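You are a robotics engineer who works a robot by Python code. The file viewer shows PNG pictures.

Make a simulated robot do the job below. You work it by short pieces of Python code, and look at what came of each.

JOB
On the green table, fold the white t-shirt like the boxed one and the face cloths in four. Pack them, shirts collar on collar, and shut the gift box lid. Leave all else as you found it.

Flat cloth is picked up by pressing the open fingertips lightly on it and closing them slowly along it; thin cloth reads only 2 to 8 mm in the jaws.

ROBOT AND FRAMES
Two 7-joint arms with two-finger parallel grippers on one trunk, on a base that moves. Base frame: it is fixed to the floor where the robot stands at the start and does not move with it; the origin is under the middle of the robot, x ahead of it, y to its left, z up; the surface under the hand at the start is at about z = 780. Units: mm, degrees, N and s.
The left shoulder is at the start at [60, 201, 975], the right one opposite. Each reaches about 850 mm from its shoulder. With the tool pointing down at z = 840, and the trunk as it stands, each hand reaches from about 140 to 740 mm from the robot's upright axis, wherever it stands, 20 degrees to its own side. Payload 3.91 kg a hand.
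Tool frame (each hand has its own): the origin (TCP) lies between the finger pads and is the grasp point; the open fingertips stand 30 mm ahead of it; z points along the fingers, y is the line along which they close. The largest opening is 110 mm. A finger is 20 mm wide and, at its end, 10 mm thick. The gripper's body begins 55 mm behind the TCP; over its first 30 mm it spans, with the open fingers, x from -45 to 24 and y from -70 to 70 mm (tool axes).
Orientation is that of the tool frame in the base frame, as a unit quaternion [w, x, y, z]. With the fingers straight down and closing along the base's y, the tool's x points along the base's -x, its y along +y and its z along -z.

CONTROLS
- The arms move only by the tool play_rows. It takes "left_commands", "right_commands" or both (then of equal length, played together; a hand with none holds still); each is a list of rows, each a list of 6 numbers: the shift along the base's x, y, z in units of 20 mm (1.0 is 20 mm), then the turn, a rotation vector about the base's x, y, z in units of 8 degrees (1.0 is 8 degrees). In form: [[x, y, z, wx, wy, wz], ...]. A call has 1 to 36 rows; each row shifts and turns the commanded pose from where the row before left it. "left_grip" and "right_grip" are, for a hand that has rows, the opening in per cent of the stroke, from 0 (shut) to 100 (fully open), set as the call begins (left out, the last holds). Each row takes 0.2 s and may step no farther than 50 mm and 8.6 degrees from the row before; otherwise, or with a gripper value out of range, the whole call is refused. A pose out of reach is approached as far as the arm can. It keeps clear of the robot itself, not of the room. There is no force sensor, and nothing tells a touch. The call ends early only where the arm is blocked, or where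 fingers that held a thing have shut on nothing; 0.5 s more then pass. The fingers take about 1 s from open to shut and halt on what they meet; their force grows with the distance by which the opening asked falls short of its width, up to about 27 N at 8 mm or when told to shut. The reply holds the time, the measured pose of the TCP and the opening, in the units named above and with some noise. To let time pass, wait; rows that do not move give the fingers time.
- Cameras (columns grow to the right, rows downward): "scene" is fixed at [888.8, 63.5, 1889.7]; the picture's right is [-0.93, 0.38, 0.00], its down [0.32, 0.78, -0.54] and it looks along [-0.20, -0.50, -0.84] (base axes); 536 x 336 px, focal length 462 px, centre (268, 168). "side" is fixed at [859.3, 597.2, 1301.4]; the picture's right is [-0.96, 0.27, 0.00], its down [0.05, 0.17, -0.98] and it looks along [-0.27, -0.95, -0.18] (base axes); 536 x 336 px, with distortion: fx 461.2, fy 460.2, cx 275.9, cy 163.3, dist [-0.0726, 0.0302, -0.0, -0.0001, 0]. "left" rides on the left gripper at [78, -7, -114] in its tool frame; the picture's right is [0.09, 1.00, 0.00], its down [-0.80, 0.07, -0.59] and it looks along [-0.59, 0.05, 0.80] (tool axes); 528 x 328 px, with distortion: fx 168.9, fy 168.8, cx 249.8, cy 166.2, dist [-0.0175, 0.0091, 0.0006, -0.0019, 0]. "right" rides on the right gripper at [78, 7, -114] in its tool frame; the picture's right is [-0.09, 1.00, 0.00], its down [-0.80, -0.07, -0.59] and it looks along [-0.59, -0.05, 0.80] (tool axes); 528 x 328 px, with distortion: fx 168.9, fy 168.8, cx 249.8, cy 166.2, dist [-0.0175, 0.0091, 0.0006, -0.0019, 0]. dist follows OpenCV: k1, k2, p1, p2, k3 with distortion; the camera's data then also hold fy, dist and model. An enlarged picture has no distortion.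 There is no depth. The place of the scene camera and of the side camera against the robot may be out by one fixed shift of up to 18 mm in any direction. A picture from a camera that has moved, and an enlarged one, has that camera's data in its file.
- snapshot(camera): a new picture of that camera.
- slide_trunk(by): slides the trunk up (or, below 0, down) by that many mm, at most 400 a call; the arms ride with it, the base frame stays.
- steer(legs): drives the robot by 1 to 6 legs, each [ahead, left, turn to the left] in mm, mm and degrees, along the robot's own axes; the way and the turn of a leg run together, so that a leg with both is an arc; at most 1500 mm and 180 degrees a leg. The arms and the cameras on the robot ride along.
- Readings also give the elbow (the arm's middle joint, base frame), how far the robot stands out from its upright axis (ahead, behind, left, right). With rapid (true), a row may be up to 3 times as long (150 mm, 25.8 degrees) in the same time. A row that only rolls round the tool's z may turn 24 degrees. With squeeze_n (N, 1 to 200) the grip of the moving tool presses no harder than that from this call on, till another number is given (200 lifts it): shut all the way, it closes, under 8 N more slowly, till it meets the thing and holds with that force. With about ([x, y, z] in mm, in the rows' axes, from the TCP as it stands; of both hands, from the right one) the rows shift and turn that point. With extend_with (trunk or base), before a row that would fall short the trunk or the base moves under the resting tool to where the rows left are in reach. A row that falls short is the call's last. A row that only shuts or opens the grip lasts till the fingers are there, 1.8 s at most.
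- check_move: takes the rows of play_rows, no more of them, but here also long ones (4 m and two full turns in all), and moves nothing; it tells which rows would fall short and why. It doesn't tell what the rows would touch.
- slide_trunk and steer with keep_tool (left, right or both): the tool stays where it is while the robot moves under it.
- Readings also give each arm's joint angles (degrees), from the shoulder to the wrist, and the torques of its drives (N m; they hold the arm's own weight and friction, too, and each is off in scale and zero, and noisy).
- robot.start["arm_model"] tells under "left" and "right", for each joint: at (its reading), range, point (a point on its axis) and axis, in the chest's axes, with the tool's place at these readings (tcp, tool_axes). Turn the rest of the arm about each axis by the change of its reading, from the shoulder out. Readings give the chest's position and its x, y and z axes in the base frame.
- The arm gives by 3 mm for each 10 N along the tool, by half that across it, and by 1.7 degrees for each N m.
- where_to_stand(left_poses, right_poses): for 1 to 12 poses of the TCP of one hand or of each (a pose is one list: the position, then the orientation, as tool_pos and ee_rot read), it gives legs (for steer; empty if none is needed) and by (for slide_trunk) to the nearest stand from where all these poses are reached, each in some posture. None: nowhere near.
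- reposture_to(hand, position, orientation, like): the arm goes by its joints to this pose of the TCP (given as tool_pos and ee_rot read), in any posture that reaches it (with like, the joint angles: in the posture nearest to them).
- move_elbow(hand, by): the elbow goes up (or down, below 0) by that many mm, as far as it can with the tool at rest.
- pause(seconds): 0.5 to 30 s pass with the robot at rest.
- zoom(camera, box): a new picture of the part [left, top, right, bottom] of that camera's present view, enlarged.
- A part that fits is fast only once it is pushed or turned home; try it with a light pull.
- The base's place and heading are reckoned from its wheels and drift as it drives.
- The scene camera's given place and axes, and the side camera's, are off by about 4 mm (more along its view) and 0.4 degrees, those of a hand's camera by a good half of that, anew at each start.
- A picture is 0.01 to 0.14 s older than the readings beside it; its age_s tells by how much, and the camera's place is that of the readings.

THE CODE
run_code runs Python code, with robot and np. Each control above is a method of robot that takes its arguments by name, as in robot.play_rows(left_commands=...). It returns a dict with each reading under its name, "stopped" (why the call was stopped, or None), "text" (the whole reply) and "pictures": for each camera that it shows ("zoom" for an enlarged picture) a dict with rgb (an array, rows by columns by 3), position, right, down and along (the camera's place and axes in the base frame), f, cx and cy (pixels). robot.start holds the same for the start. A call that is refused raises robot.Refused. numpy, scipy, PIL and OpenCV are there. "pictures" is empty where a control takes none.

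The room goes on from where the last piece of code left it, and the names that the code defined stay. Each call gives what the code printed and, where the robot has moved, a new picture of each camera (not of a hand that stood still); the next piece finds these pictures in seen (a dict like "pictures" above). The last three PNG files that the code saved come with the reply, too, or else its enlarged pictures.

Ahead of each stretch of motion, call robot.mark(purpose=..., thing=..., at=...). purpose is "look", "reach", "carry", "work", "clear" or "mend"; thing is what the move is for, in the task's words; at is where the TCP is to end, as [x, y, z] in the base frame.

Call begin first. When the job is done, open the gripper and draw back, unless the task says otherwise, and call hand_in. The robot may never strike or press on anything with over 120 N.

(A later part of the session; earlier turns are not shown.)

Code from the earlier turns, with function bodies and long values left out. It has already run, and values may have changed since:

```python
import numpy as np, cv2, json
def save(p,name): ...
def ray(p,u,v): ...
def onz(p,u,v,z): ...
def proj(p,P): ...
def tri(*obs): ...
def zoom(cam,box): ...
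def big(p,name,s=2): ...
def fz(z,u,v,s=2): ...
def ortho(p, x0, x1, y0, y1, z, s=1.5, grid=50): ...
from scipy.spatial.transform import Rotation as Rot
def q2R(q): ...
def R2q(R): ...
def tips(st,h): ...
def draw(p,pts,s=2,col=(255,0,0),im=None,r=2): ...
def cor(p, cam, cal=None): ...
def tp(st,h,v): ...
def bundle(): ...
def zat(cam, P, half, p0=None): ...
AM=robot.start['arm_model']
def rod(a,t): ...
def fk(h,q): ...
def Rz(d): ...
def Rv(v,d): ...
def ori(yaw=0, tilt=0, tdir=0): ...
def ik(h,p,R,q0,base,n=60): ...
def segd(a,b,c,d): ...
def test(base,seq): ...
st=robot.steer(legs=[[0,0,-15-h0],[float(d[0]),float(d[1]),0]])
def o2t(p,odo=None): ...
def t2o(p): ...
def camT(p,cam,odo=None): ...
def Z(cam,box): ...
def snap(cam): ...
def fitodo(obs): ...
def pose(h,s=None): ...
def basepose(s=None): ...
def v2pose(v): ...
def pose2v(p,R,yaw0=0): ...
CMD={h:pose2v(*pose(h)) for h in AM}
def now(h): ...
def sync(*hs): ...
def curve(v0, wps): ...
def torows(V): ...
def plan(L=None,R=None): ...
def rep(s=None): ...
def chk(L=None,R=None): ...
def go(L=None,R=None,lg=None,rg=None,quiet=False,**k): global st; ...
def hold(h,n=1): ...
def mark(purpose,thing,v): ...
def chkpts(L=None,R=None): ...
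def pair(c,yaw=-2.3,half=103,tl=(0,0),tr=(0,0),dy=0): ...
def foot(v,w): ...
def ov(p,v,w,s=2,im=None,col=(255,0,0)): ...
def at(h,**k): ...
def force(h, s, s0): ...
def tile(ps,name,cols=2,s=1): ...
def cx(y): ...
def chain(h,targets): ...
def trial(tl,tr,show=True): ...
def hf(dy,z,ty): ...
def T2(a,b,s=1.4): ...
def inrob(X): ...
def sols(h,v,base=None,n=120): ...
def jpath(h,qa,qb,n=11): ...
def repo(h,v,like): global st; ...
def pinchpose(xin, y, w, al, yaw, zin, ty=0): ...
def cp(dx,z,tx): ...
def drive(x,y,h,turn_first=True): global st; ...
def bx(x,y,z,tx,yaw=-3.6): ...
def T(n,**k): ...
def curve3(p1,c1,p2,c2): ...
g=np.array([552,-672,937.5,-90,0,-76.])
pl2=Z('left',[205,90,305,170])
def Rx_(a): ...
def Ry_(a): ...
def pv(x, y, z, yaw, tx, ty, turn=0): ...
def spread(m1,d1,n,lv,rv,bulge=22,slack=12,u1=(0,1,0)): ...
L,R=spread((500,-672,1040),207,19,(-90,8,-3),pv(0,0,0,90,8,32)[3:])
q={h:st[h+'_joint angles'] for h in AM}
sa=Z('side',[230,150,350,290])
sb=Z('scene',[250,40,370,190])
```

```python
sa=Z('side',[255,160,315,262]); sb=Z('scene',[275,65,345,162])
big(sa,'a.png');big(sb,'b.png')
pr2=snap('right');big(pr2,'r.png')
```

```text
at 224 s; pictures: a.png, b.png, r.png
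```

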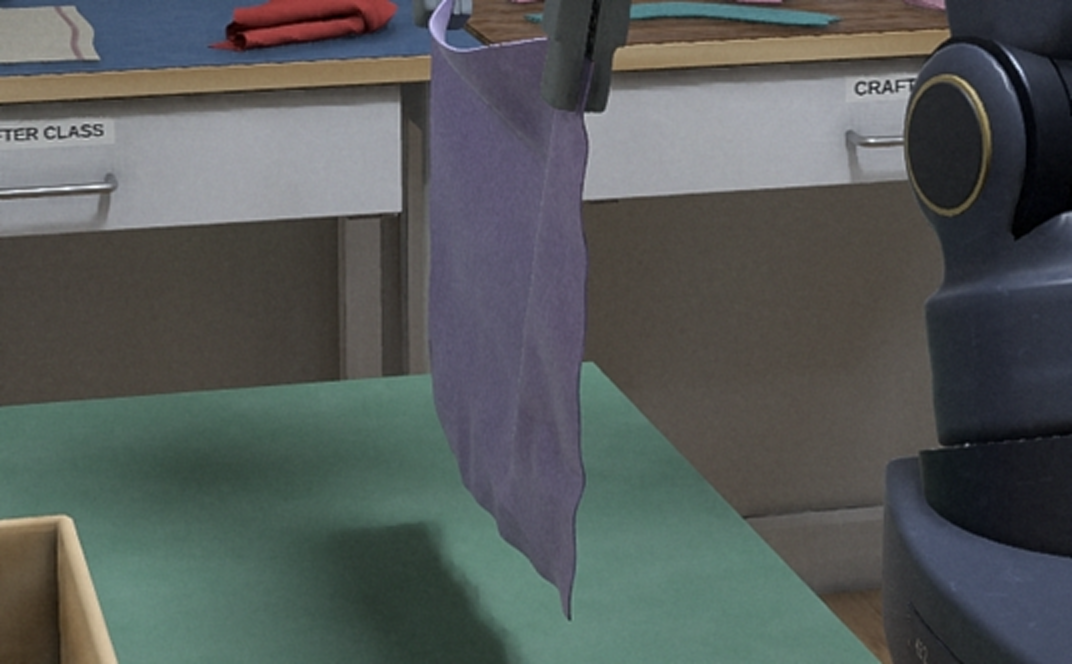

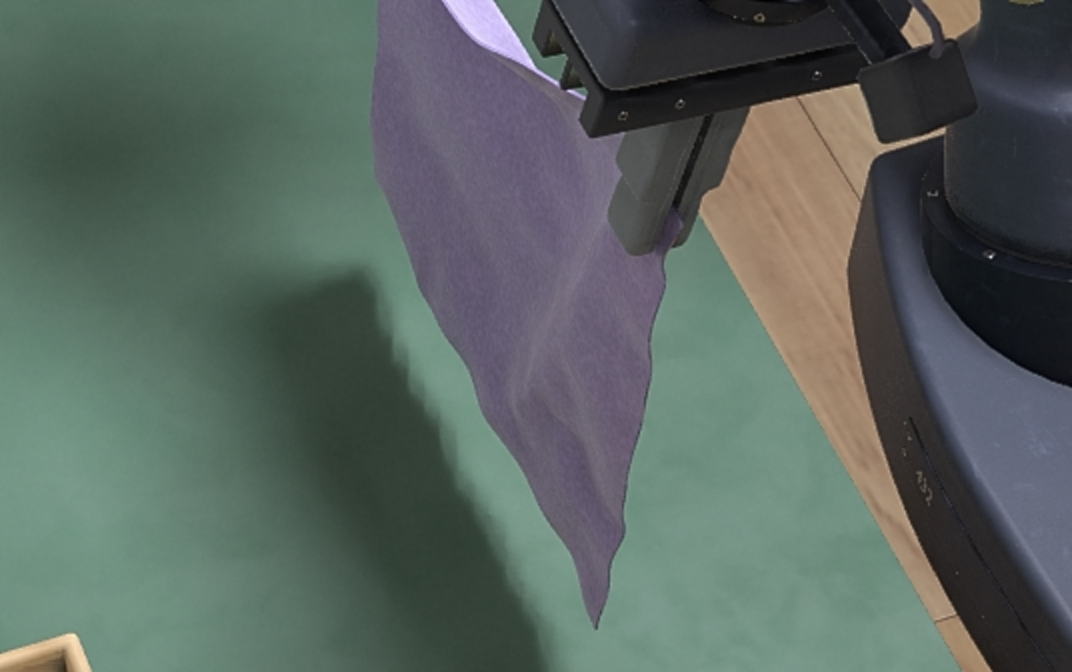

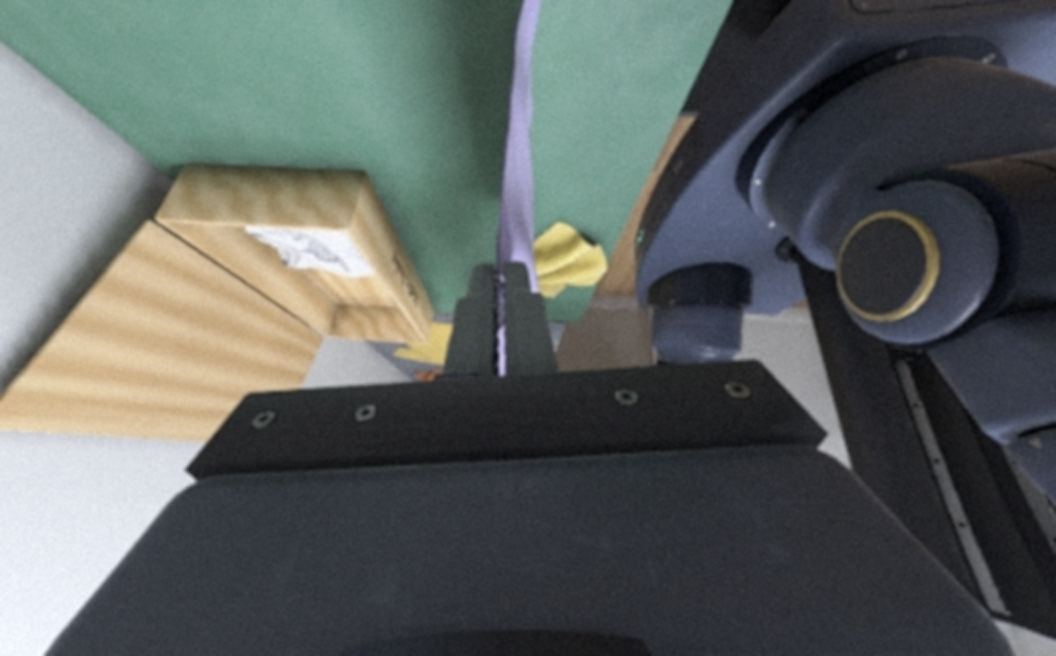

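```python
C=T('C',sa=(570,620),sb=(597,629))
D=T('D',sa=(436,410),sb=(378,178))
Bt=T('Btop',sa=(592,60),sb=(677,205))
print(np.linalg.norm(C-D),np.linalg.norm(C-Bt))
```

```text
C [505.0, -552.0, 818.0] [0.0, 0.0]
D [499.0, -794.0, 836.0] [0.2, 0.2]
Btop [495.0, -560.0, 1060.0] [0.3, 0.3]
242.69471274738888 242.4659773337975
at 224 s; pictures: none, as the robot has not moved
```

```python
for z in(836,825,815,808):
    P=np.array([500,-794,z]);print(z,((proj(sa,P)+.5)*2).round(),((proj(sb,P)+.5)*2).round())
E=curve3(sa,[(445,437),(462,480),(495,517),(502,537),(530,560),(558,588)],sb,[(378,178),(395,220),(420,290),(440,330),(470,368),(485,415),(520,468),(545,515),(578,565),(597,629)])
pl2=Z('left',[205,55,285,145]); big(pl2,'l.png')
s3=Z('side',[262,135,305,180]); big(s3,'a.png')
```

```text
836 [435. 410.] [375. 179.]
825 [435. 431.] [375. 196.]
815 [435. 450.] [374. 211.]
808 [435. 463.] [373. 221.]
[ 494. -796.  820.] 0.0
[ 500. -744.  816.] 0.0
[ 496. -699.  812.] 0.0
[ 500. -673.  811.] 0.0
[ 500. -628.  817.] 0.0
[ 500. -588.  818.] 0.1
at 224 s; pictures: l.png, a.png
```

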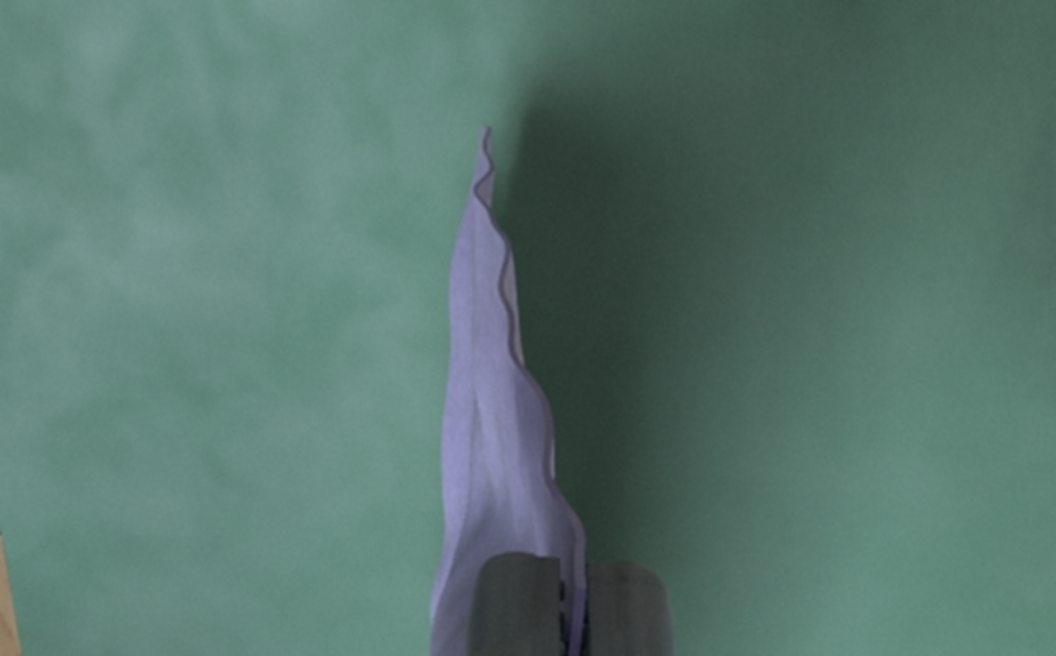

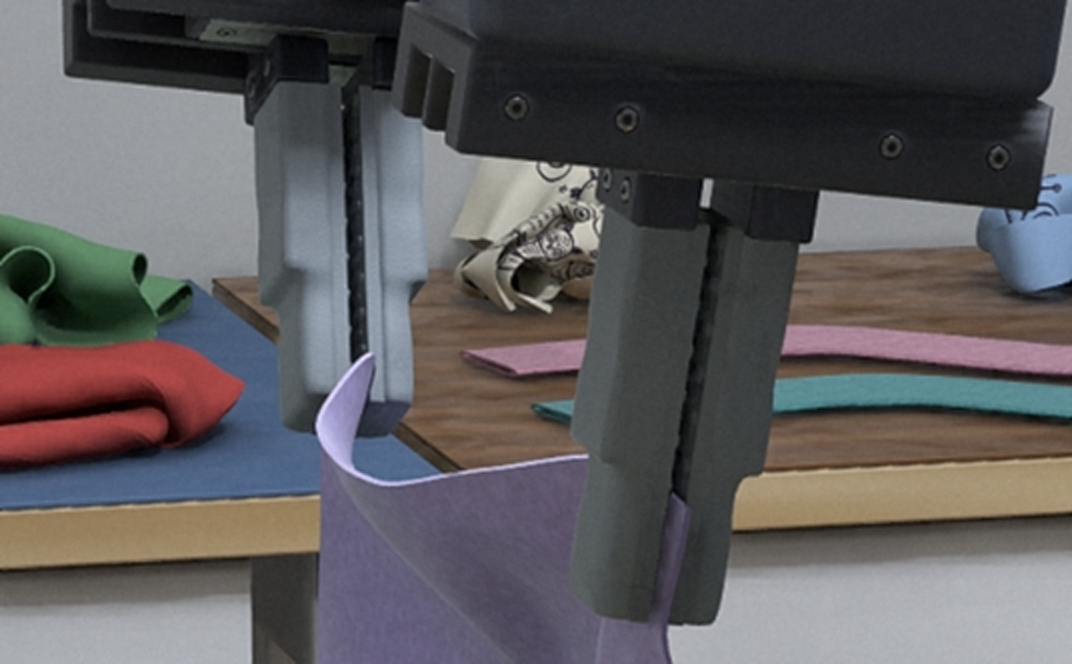

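```python
def two(pts,yl,yr,tyl,tyr,dxr=0,dzr=0):
    L=[(k,pv(x,yl,z,-90,tx,tyl)) for k,x,z,tx in pts];R=[(k,pv(x+dxr,yr,z+dzr,90,tx,tyr)) for k,x,z,tx in pts];return L,R
L,R=two([(3,508,1008,5),(6,545,972,2),(10,605,924,0),(14,640,895,0)],-567,-777,-3,32)
c=chk(L,R)
if 'every row' in c['text']:
    mark('work','purple face cloth',L[-1][1]); go(L,R)
    sa=Z('side',[220,190,330,275]); sb=Z('scene',[230,80,350,190])
    big(sa,'a.png');big(sb,'b.png')
    pl=snap('left');pr=snap('right');tile([pl,pr],'l.png',1,2)
```

```text
left_commands 14 max step 21.1 1.1
right_commands 14 max step 21.0 1.1
every row is in reach
l tip [639.5, -567.9, 895.7, -89.8, 0.3, -2.8] off [-0.5, -0.9, 0.7] w 2.0 q [-22, 48, 19, 75, -30, 72, -41] tq [-6.34, -17.55, 2.96, -5.31]
r tip [639.6, -777.8, 894.7, 89.8, 0.2, 32.2] off [-0.4, -0.8, -0.3] w 2.4 q [49, 38, 52, 84, -18, 72, -88] tq [-5.35, -17.66, 5.62, -3.27]
t 227.3 chest z 974.0 stopped None
at 227 s; pictures: scene, right, left, side, a.png, b.png, l.png
```

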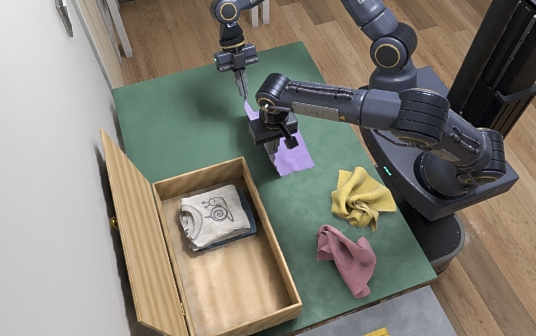

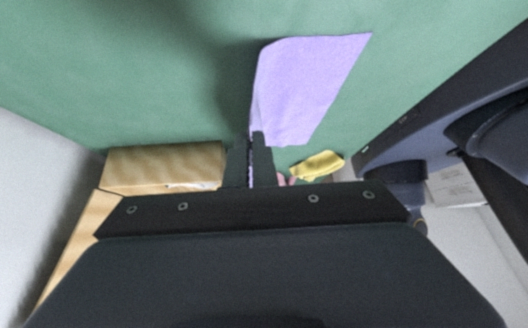

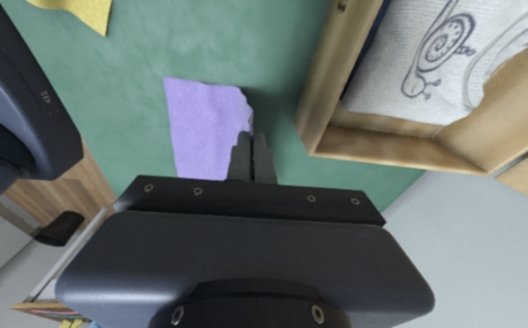

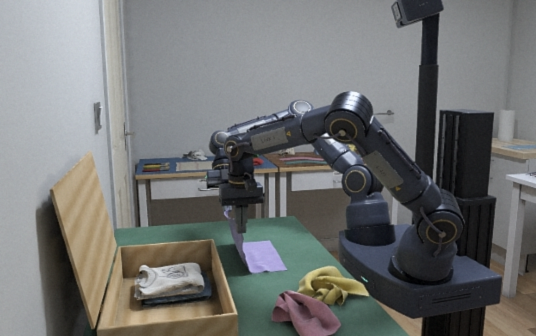

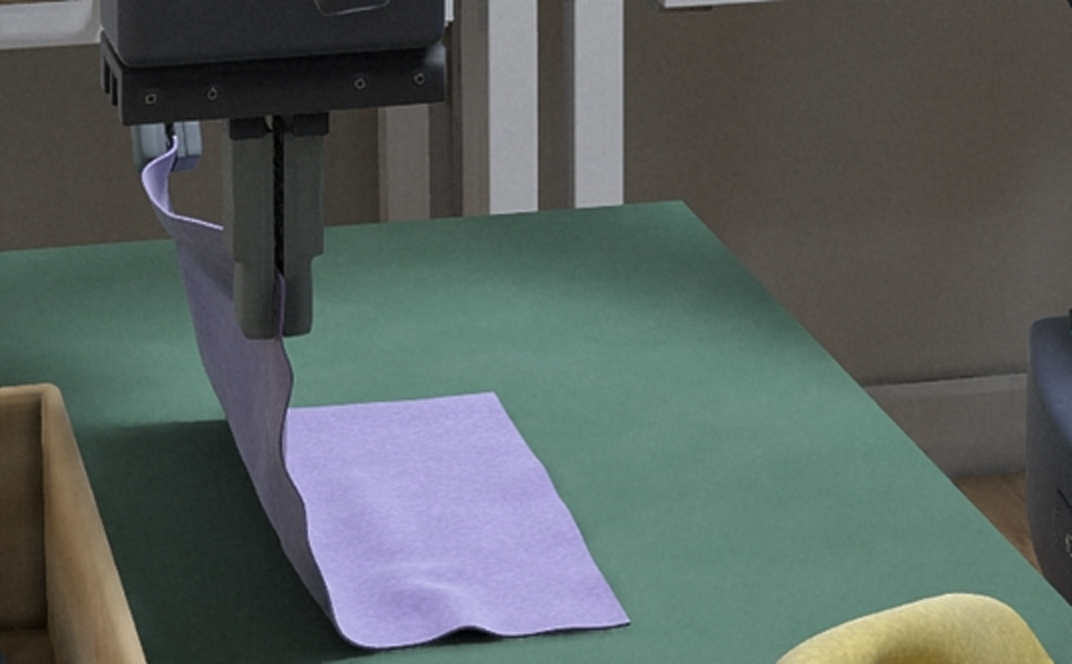

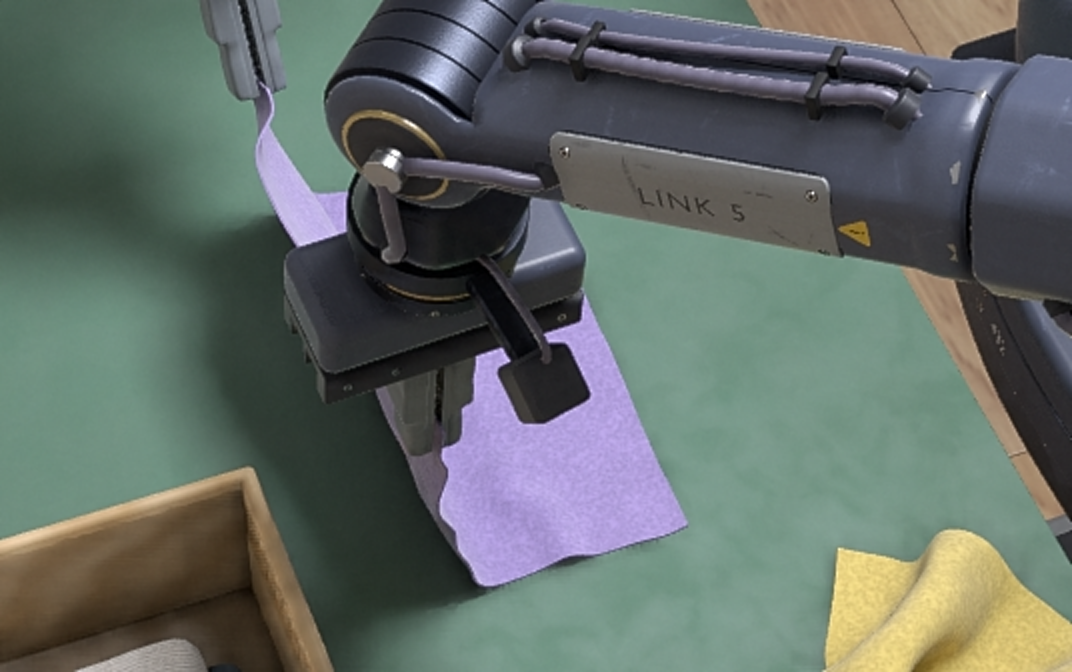

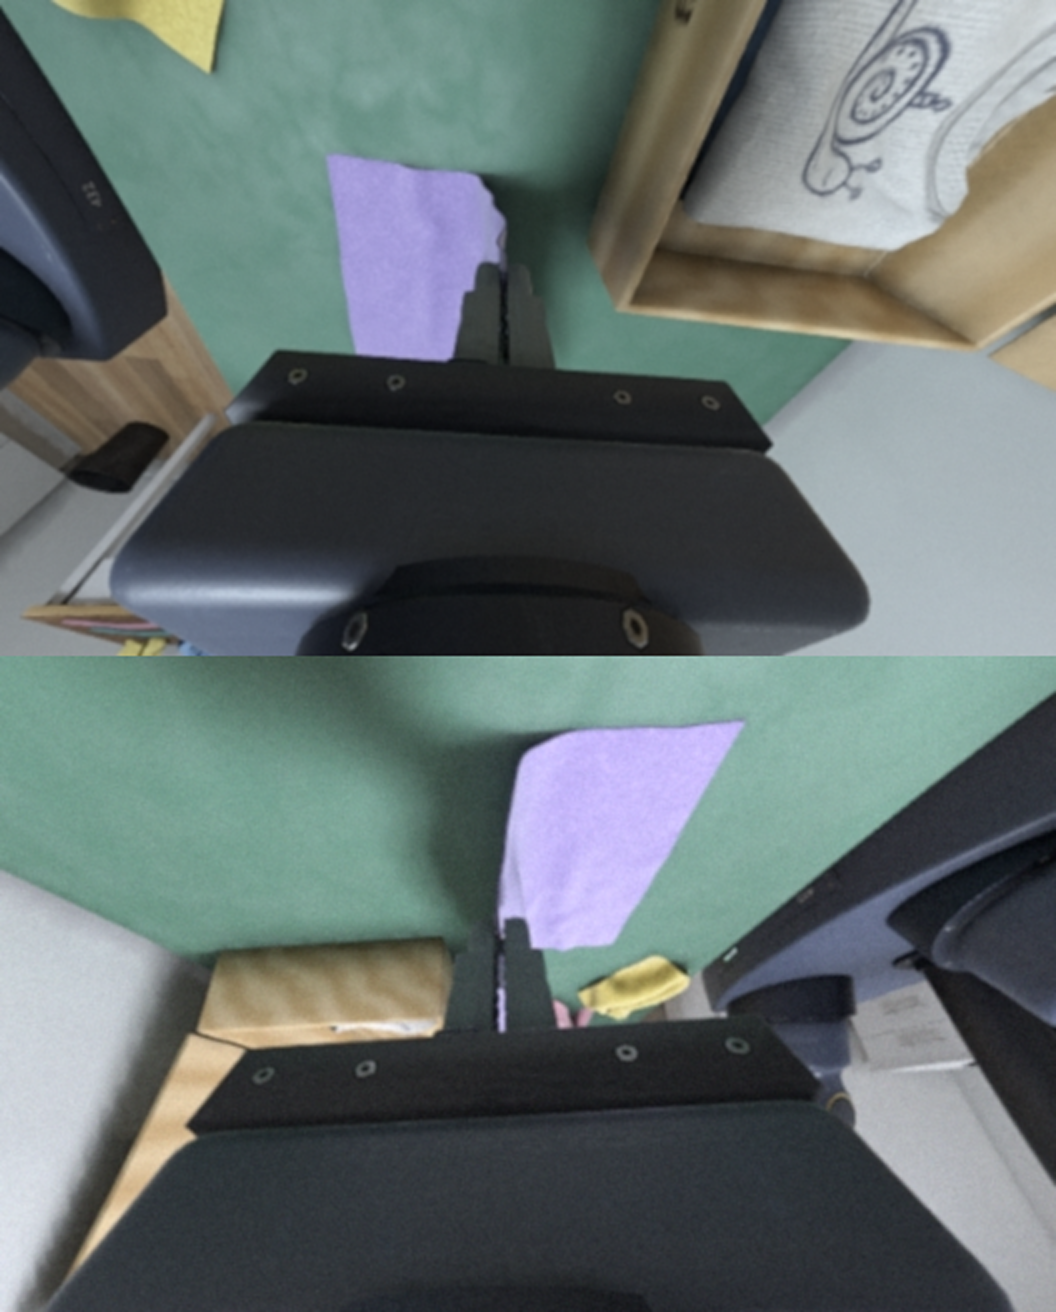

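```python
C=T('C',sa=(629,624),sb=(688,525),pl=(328,155)); D=T('D',sa=(494,393),pr=(745,64))
print(onz(*fz(pl,328,155),781.5),onz(*fz(pr,745,64),781.5))
xl=C[0]+20;xr=D[0]+20;yl=C[1]-14;yr=D[1]+19
print(xl,yl,xr,yr,yl-yr)
```

```text
C [516.0, -548.0, 777.0] [0.0, 0.3, 0.3]
D [501.0, -787.0, 778.0] [0.1, 0.1]
[ 518.58675276 -546.62529088  781.5       ] [ 503.05337321 -789.28716967  781.5       ]
536.1772272928645 -561.8484540429422 521.0803416335377 -768.371226501708 206.52277245876576
at 227 s; pictures: none, as the robot has not moved
```

```python
def two2(pts,Lf,Rf,tyl,tyr,turn):
    # pts: row, dx from the end place, z, lean, share of the sideways shift
    l0,r0=CMD['left'],CMD['right'];L=[];R=[]
    for k,dx,z,tx,s in pts:
        xm=(Lf[0]+Rf[0])/2+dx;hx=(Lf[0]-Rf[0])/2*s+(l0[0]-r0[0])/2*(1-s)
        L.append((k,pv(xm+hx,l0[1]+(Lf[1]-l0[1])*s,z,-90,tx,tyl,turn*s)));R.append((k,pv(xm-hx,r0[1]+(Rf[1]-r0[1])*s,z,90,tx,tyr,turn*s)))
    return L,R
L,R=two2([(4,70,878,12,.5),(8,26,840,25,.9),(12,0,798,32,1)],(539,-561),(526,-770),-3,32,-3.5)
c=chk(L,R)
q={h:st[h+'_joint angles'] for h in AM}
for (k,l),(k,r) in list(zip(L,R)):
    o=''
    for h,v in(('left',l),('right',r)):
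        q[h],e,pts=ik(h,*v2pose(v),q[h],basepose());o+=f'{v[:3].round()} {q[h].round()} {e:.0f} '
    print(o)
p,Rm=v2pose(R[-1][1]);print('right camera',(p+Rm@[78,7,-114]).round(),'body corners',[(p+Rm@[a,b,-55]).round()[2] for a in(-45,24) for b in(-70,70)])
```

```text
left_commands 12 max step 16.8 3.6
right_commands 12 max step 17.6 3.6
every row is in reach
[ 606. -564.  878.] [-26.  41.  16.  94. -39.  54. -31.] 0 [ 599. -774.  878.] [ 64.  30.  58. 103. -14.  52. -98.] 0 
[ 564. -562.  840.] [-40.  38.   4. 114. -60.  35.  -4.] 0 [ 553. -771.  840.] [  84.   28.   67.  122.  -11.   29. -113.] 0 
[ 539. -561.  798.] [-55.  44. -10. 123. -87.  25.  32.] 0 [ 526. -770.  798.] [  91.   35.   65.  131.  -16.   16. -123.] 0 
right camera [ 469. -909.  863.] body corners [np.float64(916.0), np.float64(842.0), np.float64(885.0), np.float64(811.0)]
at 227 s; pictures: scene, side
```

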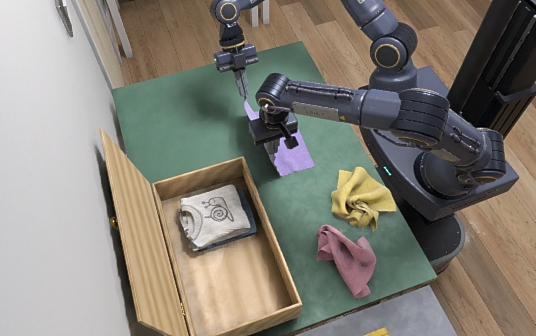

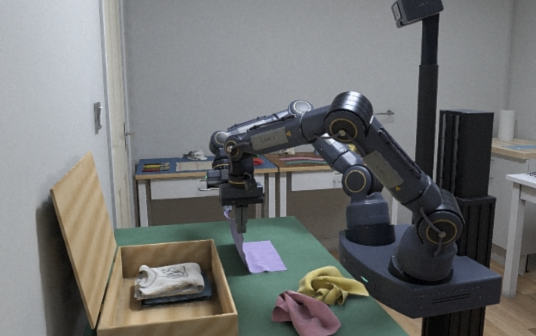

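```python
L,R=two2([(4,70,878,11,.5),(8,26,840,22,.9),(12,0,797,29,1)],(539,-561),(526,-770),-3,32,-3.5)
mark('work','purple face cloth',L[-1][1]); go(L,R)
sa=Z('side',[225,215,315,280]); sb=Z('scene',[250,100,350,190])
big(sa,'a.png')
pl2=Z('left',[180,75,340,175]);pr2=Z('right',[180,75,340,175]);tile([pl2,pr2],'l.png',1,2)
```

```text
l tip [539.1, -561.1, 797.9, -94.2, 28.4, -4.8] off [0.1, -0.1, 0.9] w 2.0 q [-50, 42, -6, 122, -80, 26, 24] tq [-3.41, -11.57, 0.86, -4.09]
r tip [525.7, -770.1, 797.0, 94.9, 27.9, 31.8] off [-0.3, -0.1, 0.0] w 2.4 q [90, 34, 65, 130, -16, 18, -119] tq [-2.22, -12.05, 4.51, -1.7]
t 230.8 chest z 974.0 stopped None
at 231 s; pictures: scene, right, left, side, a.png, l.png
```

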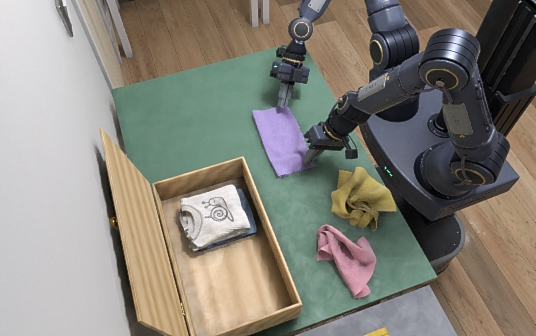

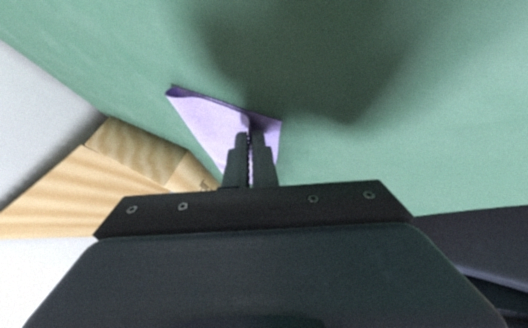

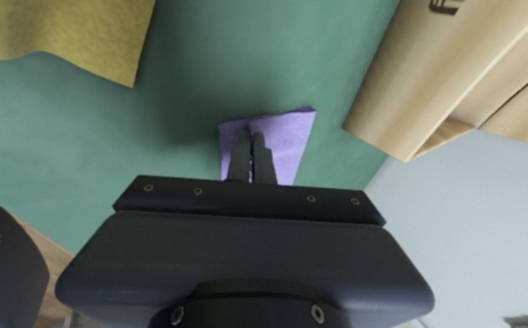

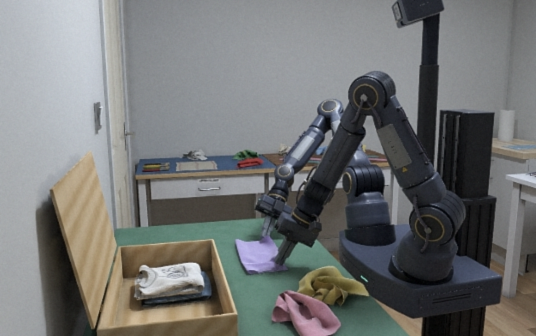

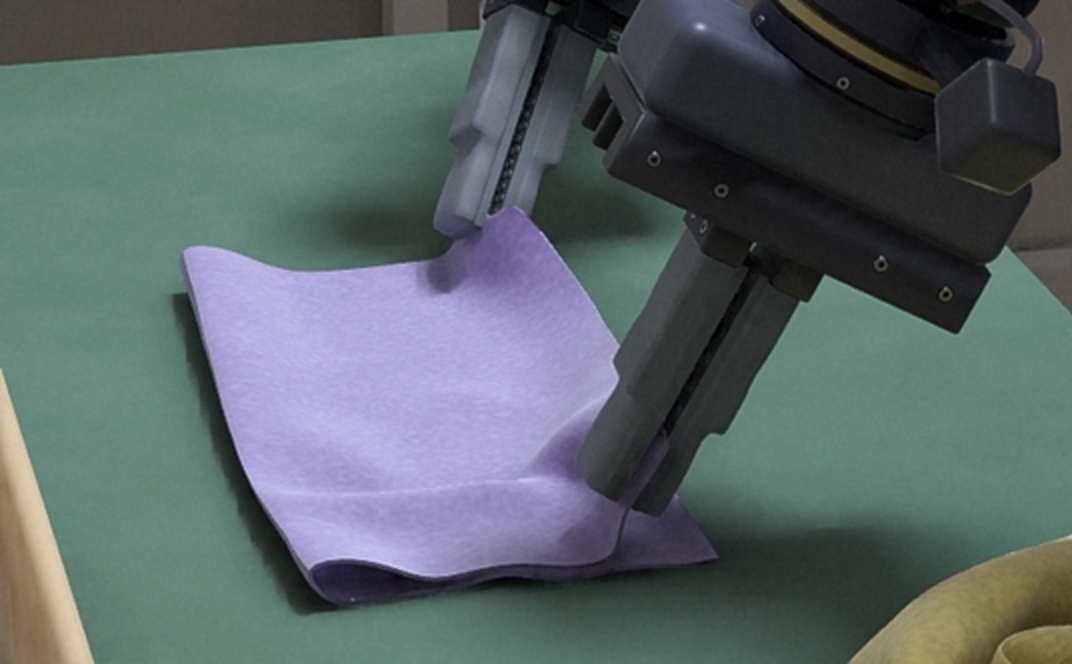

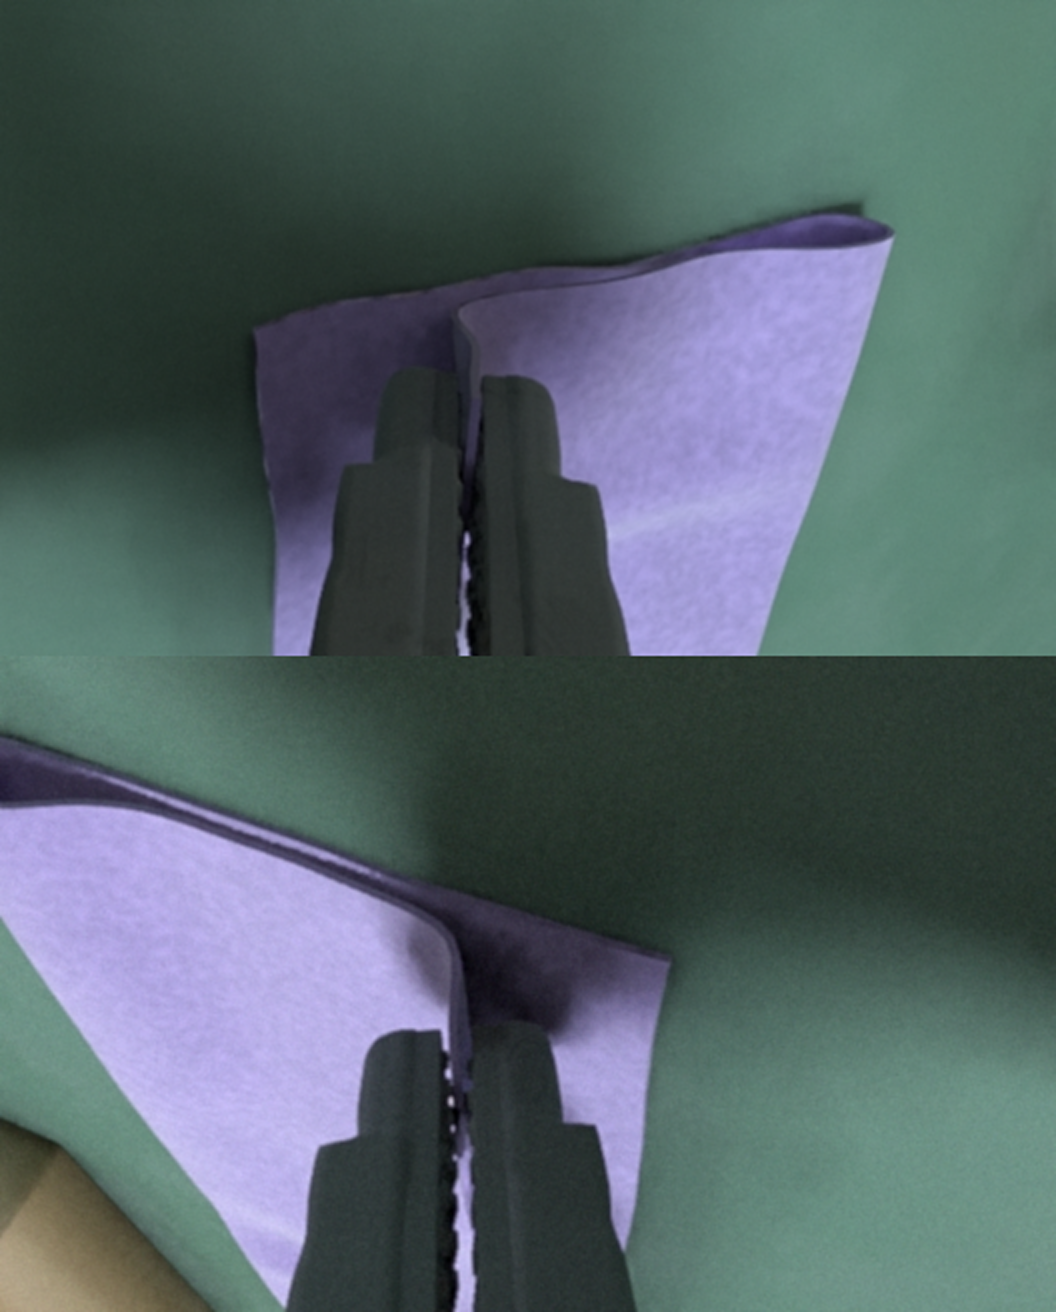

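```python
l1=at('left',dx=1,dz=-1);r1=at('right',dx=1,dz=-1)
mark('clear','purple face cloth',at('left',dx=-25,dz=45))
go([(2,l1)],[(2,r1)],lg=22,rg=22,quiet=True)
g2=np.array([562,-778,815,-3.5,0,0.])
L=[(3,at('left',dx=-18,dz=32)),(8,np.array([540,-500,905,-75,14,-5.])),(16,np.array([610,-370,950,-20,10,-20.]))]
R=[(3,at('right',dx=-16,dy=-14,dz=28)),(8,np.array([525,-790,850,55,14,15.])),(16,g2)]
c=chk(L,R)
if 'every row' in c['text']:
    mark('reach','purple face cloth',g2); go(L,R,lg=40,rg=38)
sa=Z('side',[225,215,315,280]); big(sa,'a.png')
pl2=snap('left');pr2=Z('right',[160,50,360,175]);tile([pl2,pr2],'l.png',1,2)
```

```text
left_commands 16 max step 25.0 9.3
right_commands 16 max step 14.3 11.9
every row is in reach
Traceback (most recent call last):
  File "code114", line 9, in <module>
    mark('reach','purple face cloth',g2); go(L,R,lg=40,rg=38)
                                          ~~^^^^^^^^^^^^^^^^^
  File "code16", line 44, in go
    st=robot.play_rows(**kw,**k)
Refused: row 6 steps farther than a row can; nothing moved
at 232 s; pictures: scene, right, left, side
```

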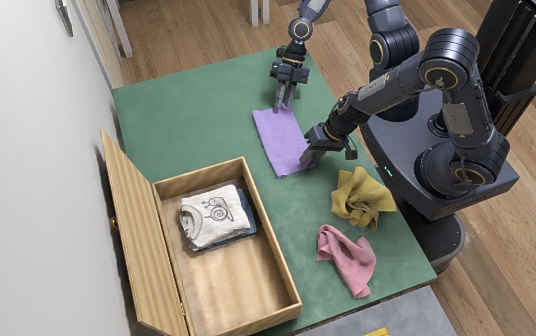

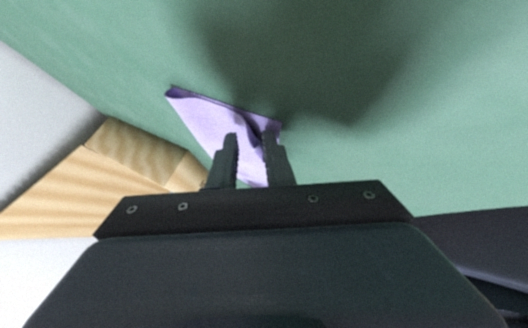

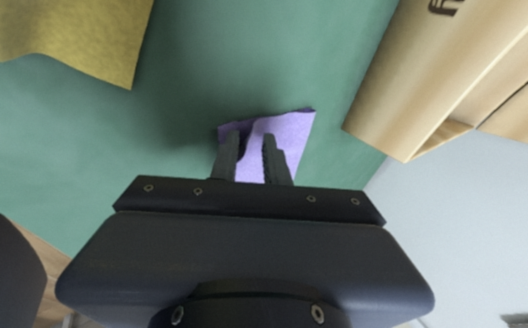

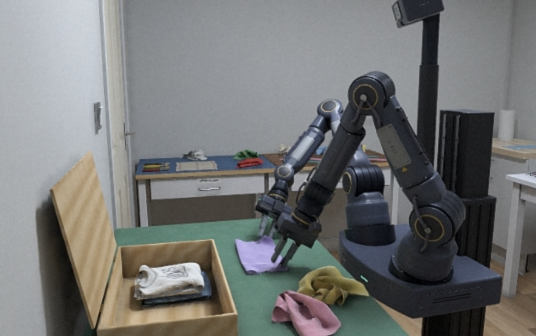

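```python
def fit(L,R,smax=42,amax=8.3):
    for f in np.arange(1,3,.05):
        l,r=[None if w is None else [(int(round(k*f)),v) for k,v in w] for w in(L,R)]
        V=plan(l,r);rows=np.vstack([torows(v) for v in V.values()])
        if np.linalg.norm(rows[:,:3],axis=1).max()*20<=smax and np.linalg.norm(rows[:,3:],axis=1).max()*8<=amax: return l,r
def run(L,R,purpose,thing,h=None,**k):
    L,R=fit(L,R);c=chk(L,R)
    if 'every row' not in c['text']: return False
    w=(L if h=='left' else R) if h else (R or L)
    mark(purpose,thing,w[-1][1]);go(L,R,**k);return True
L=[(3,at('left',dx=-18,dz=36,dyaw=3)),(9,np.array([540,-500,905,-65,14,-5.])),(18,np.array([610,-370,950,-20,10,-20.]))]
R=[(3,at('right',dx=-16,dy=-14,dz=32,dyaw=-5)),(10,np.array([530,-790,850,45,13,13.])),(18,g2)]
run(L,R,'reach','purple face cloth',lg=40,rg=38)
sa=Z('side',[225,215,315,280]); big(sa,'a.png')
pl2=snap('left');pr2=Z('right',[160,50,360,175]);tile([pl2,pr2],'l.png',1,2)
```

```text
left_commands 20 max step 20.2 6.1
right_commands 20 max step 16.1 7.7
every row is in reach
l tip [610.3, -369.7, 950.9, -19.9, 10.2, -20.1] off [0.3, 0.3, 0.9] w 39.8 q [-6, 14, 0, 102, -1, 54, -15] tq [-3.91, -9.68, 1.96, -5.83]
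r tip [561.3, -778.2, 815.1, -3.4, -0.1, -0.2] off [-0.7, -0.2, 0.1] w 37.4 q [28, 26, 29, 111, -42, 54, 30] tq [-4.58, -13.83, 3.6, -3.34]
t 236.6 chest z 974.0 stopped None
at 237 s; pictures: scene, right, left, side, a.png, l.png
```

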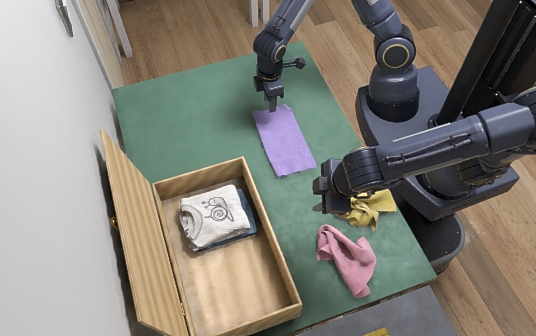

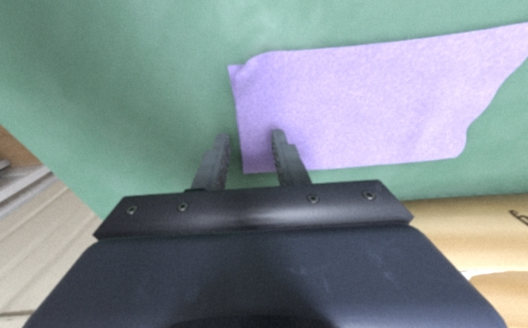

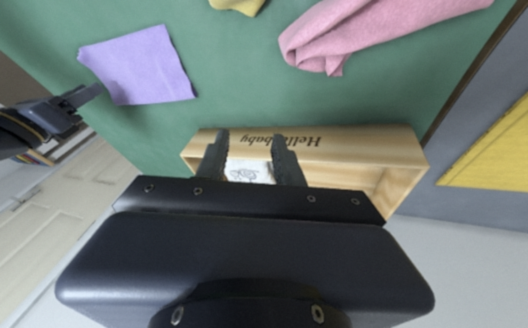

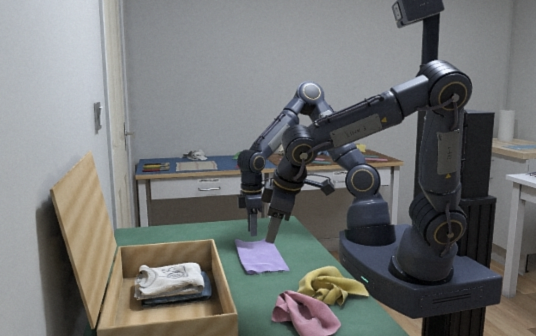

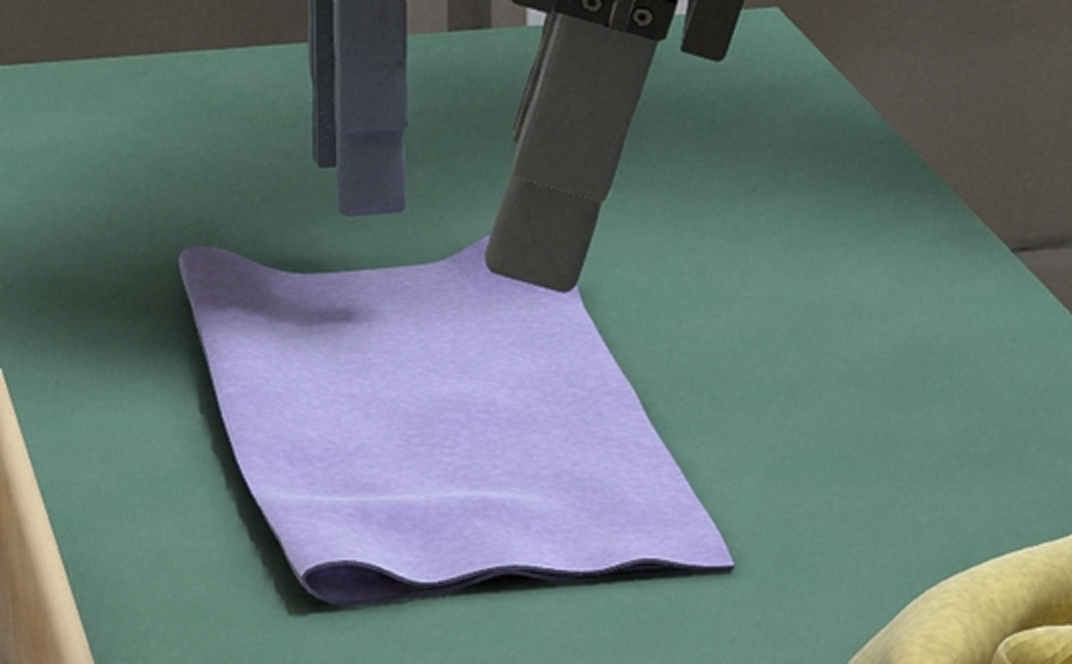

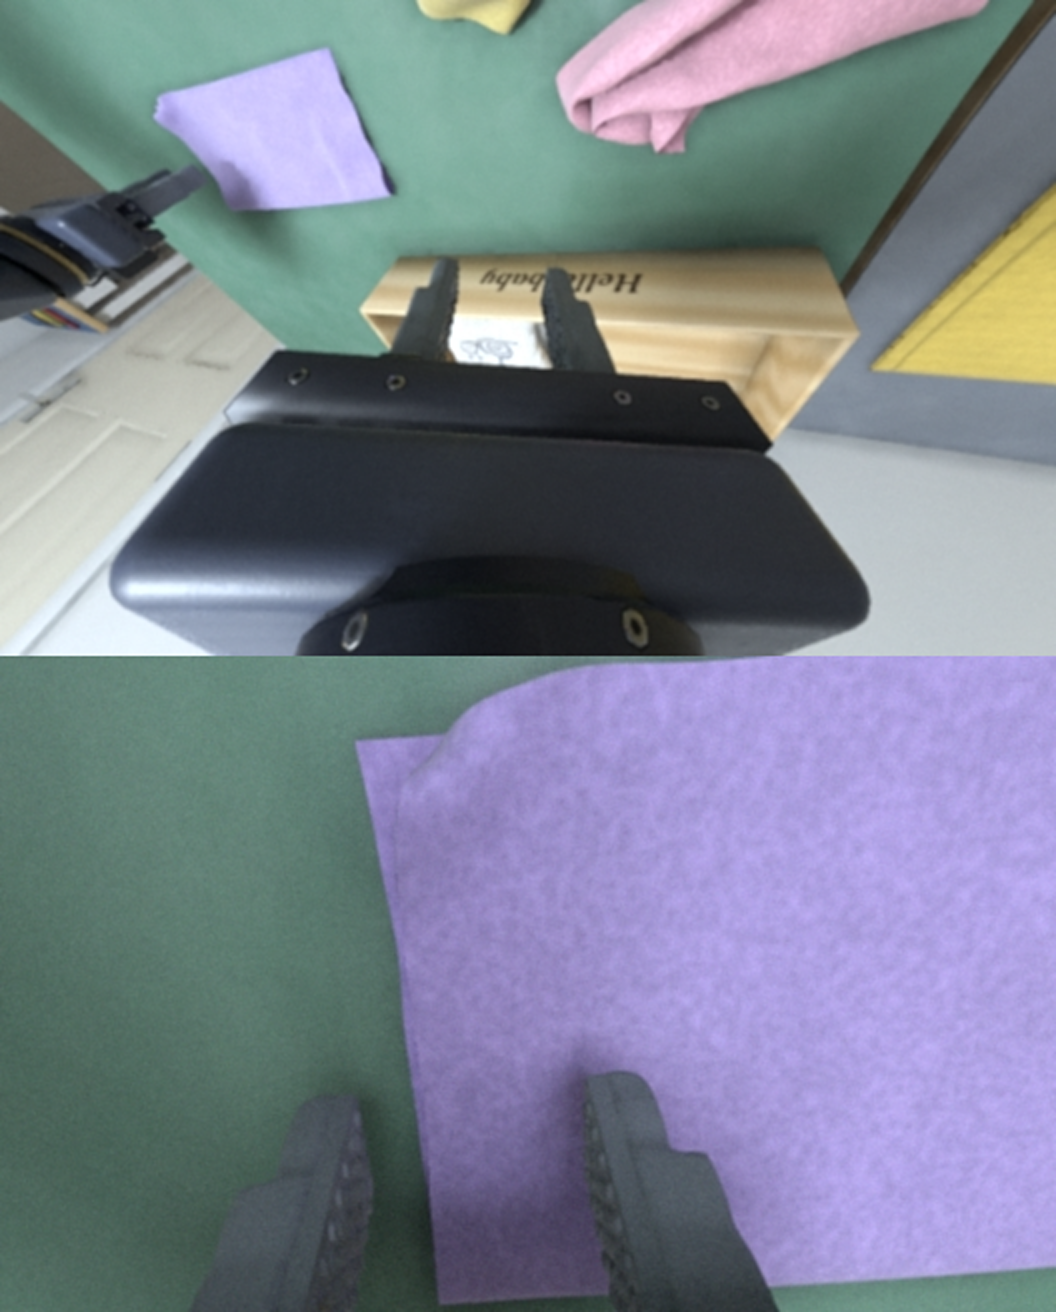

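```python
pr3=Z('right',[212,40,282,90]); sb=Z('scene',[268,92,303,117]); pl3=Z('left',[65,35,105,70])
tile([pr3,sb,pl3],'l.png',1,2)
big(ortho(snap('right'),470,650,-830,-520,783,3),'o.png',1)
```

```text
at 237 s; pictures: o.png
```

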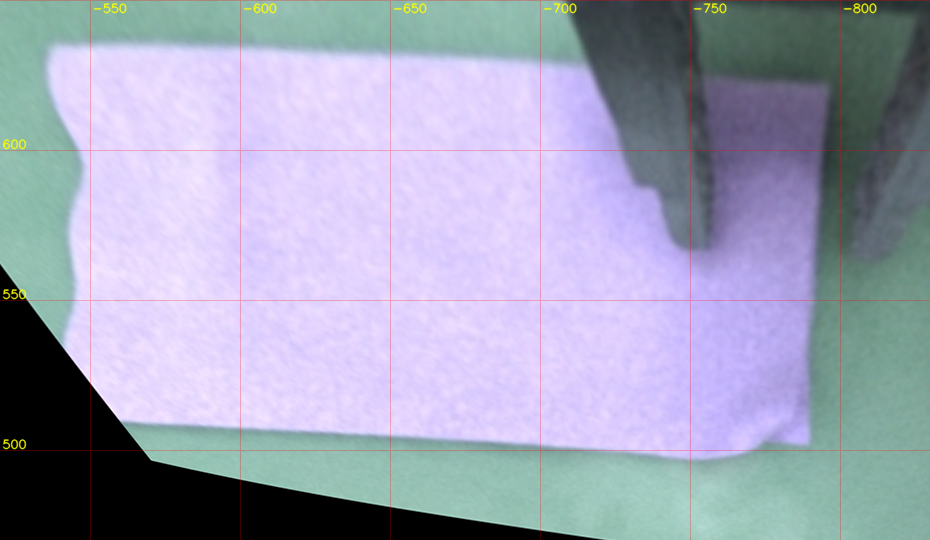

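```python
big(pr3,'r.png');big(sb,'b.png');big(pl3,'l.png')
```

```text
at 237 s; pictures: r.png, b.png, l.png
```

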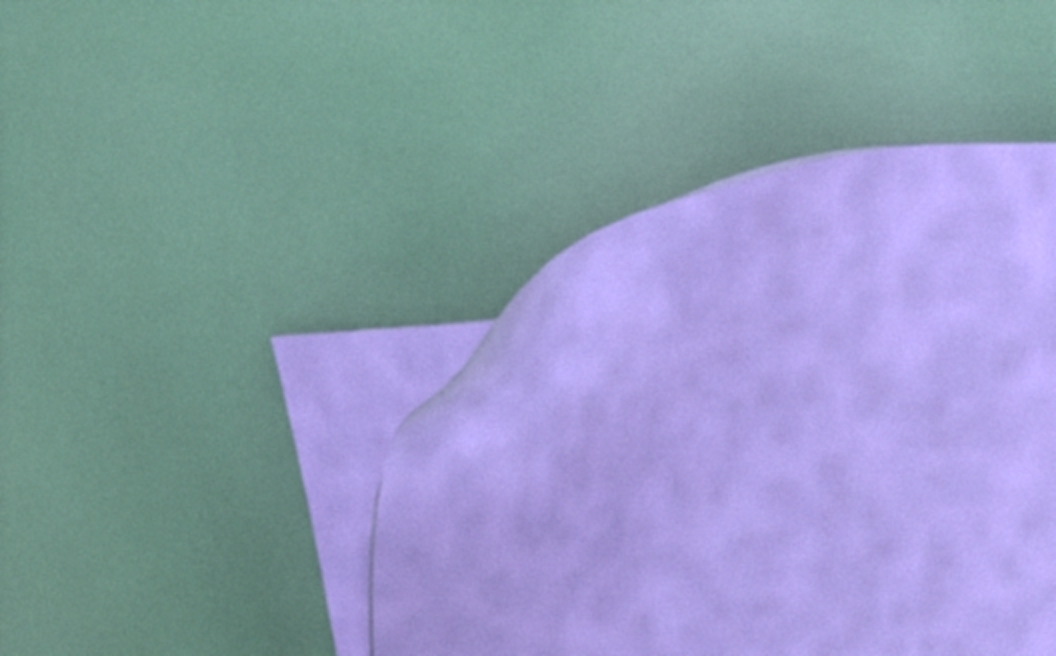

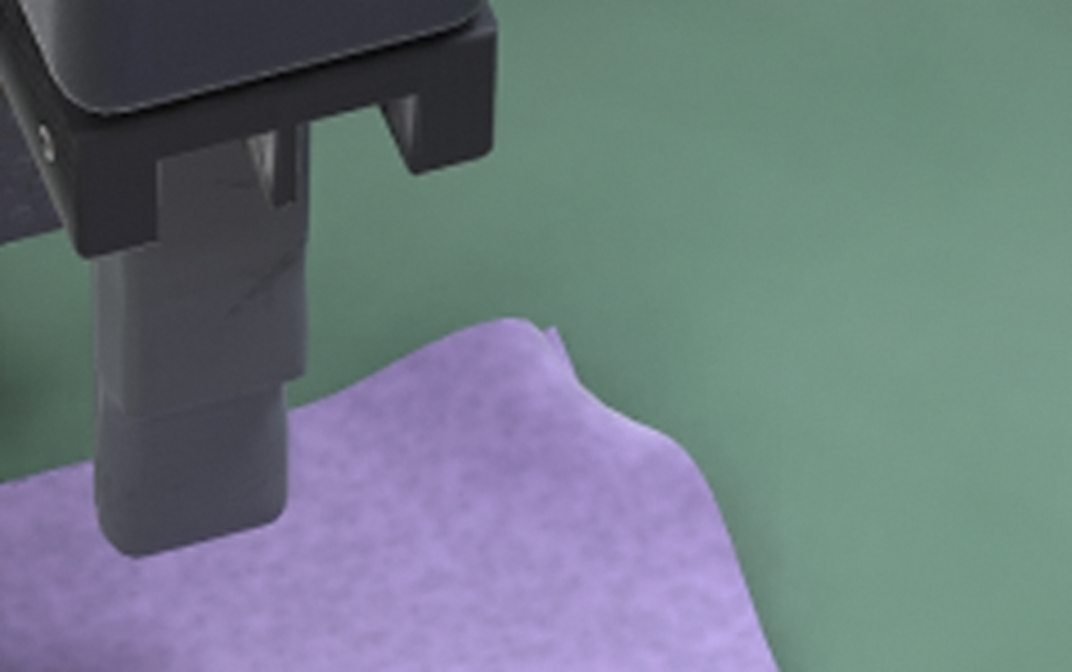

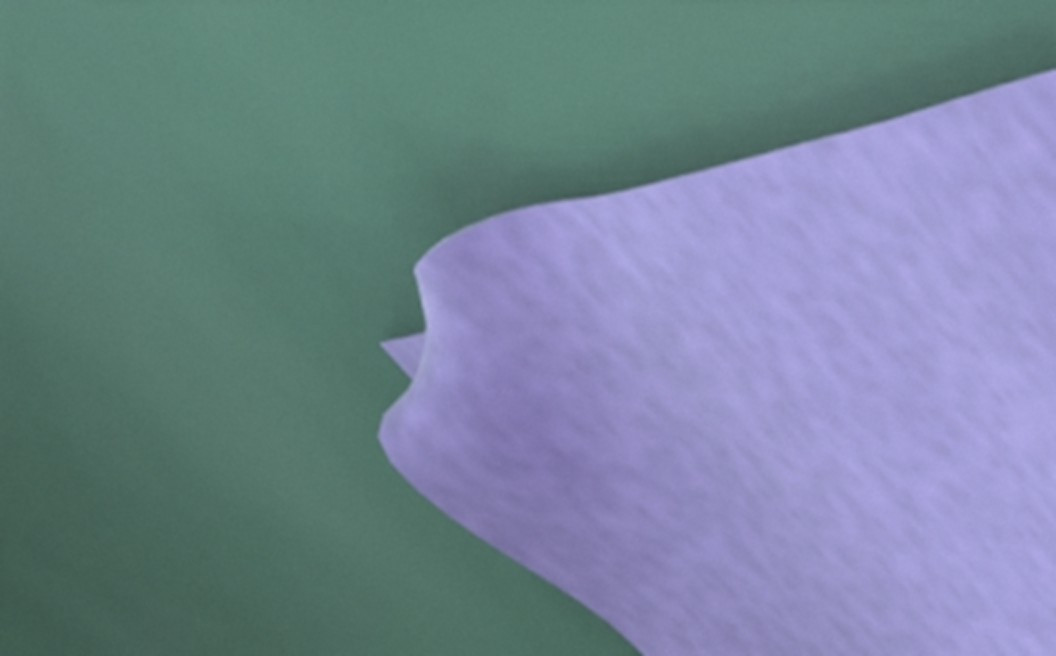

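```python
s0=st
g=np.array([562,-776.5,778.3,-3.5,0,3.])
mark('reach','purple face cloth',g)
go(None,[(4,g)]); print(force('right',st,s0))
pr2=Z('right',[180,75,340,175])
go(None,hold('right',6),rg=0,squeeze_n=7.5)
pr3=Z('right',[170,40,370,165]); tile([pr2,pr3],'r2.png',1,2)
sa=Z('side',[225,215,315,280]); big(sa,'a.png')
pl3=Z('left',[60,20,200,120]); big(pl3,'l.png')
```

```text
l tip [610.0, -369.6, 950.7, -20.0, 10.2, -20.1] off [0.0, 0.4, 0.7] w 39.8 q [-6, 14, 0, 102, -1, 54, -15] tq [-3.93, -9.7, 2.0, -6.43]
r tip [561.1, -776.8, 781.0, -3.5, -0.0, 2.8] off [-0.9, -0.3, 2.7] w 37.4 q [31, 30, 29, 112, -44, 48, 30] tq [-4.77, -11.21, 2.52, -2.11]
t 237.9 chest z 974.1 stopped None
[-1.  -1.6  8. ]
l tip [610.2, -369.4, 950.8, -20.0, 10.2, -20.1] off [0.2, 0.6, 0.8] w 39.8 q [-6, 14, 0, 102, -1, 54, -15] tq [-4.07, -10.12, 2.04, -6.06]
r tip [562.0, -775.6, 781.1, -3.7, 0.2, 3.2] off [0.0, 0.9, 2.8] w 8.5 q [31, 30, 29, 112, -44, 48, 30] tq [-3.1, -11.5, 1.98, -2.08]
t 241.8 chest z 974.0 stopped None
at 242 s; pictures: scene, right, side, r2.png, a.png, l.png
```

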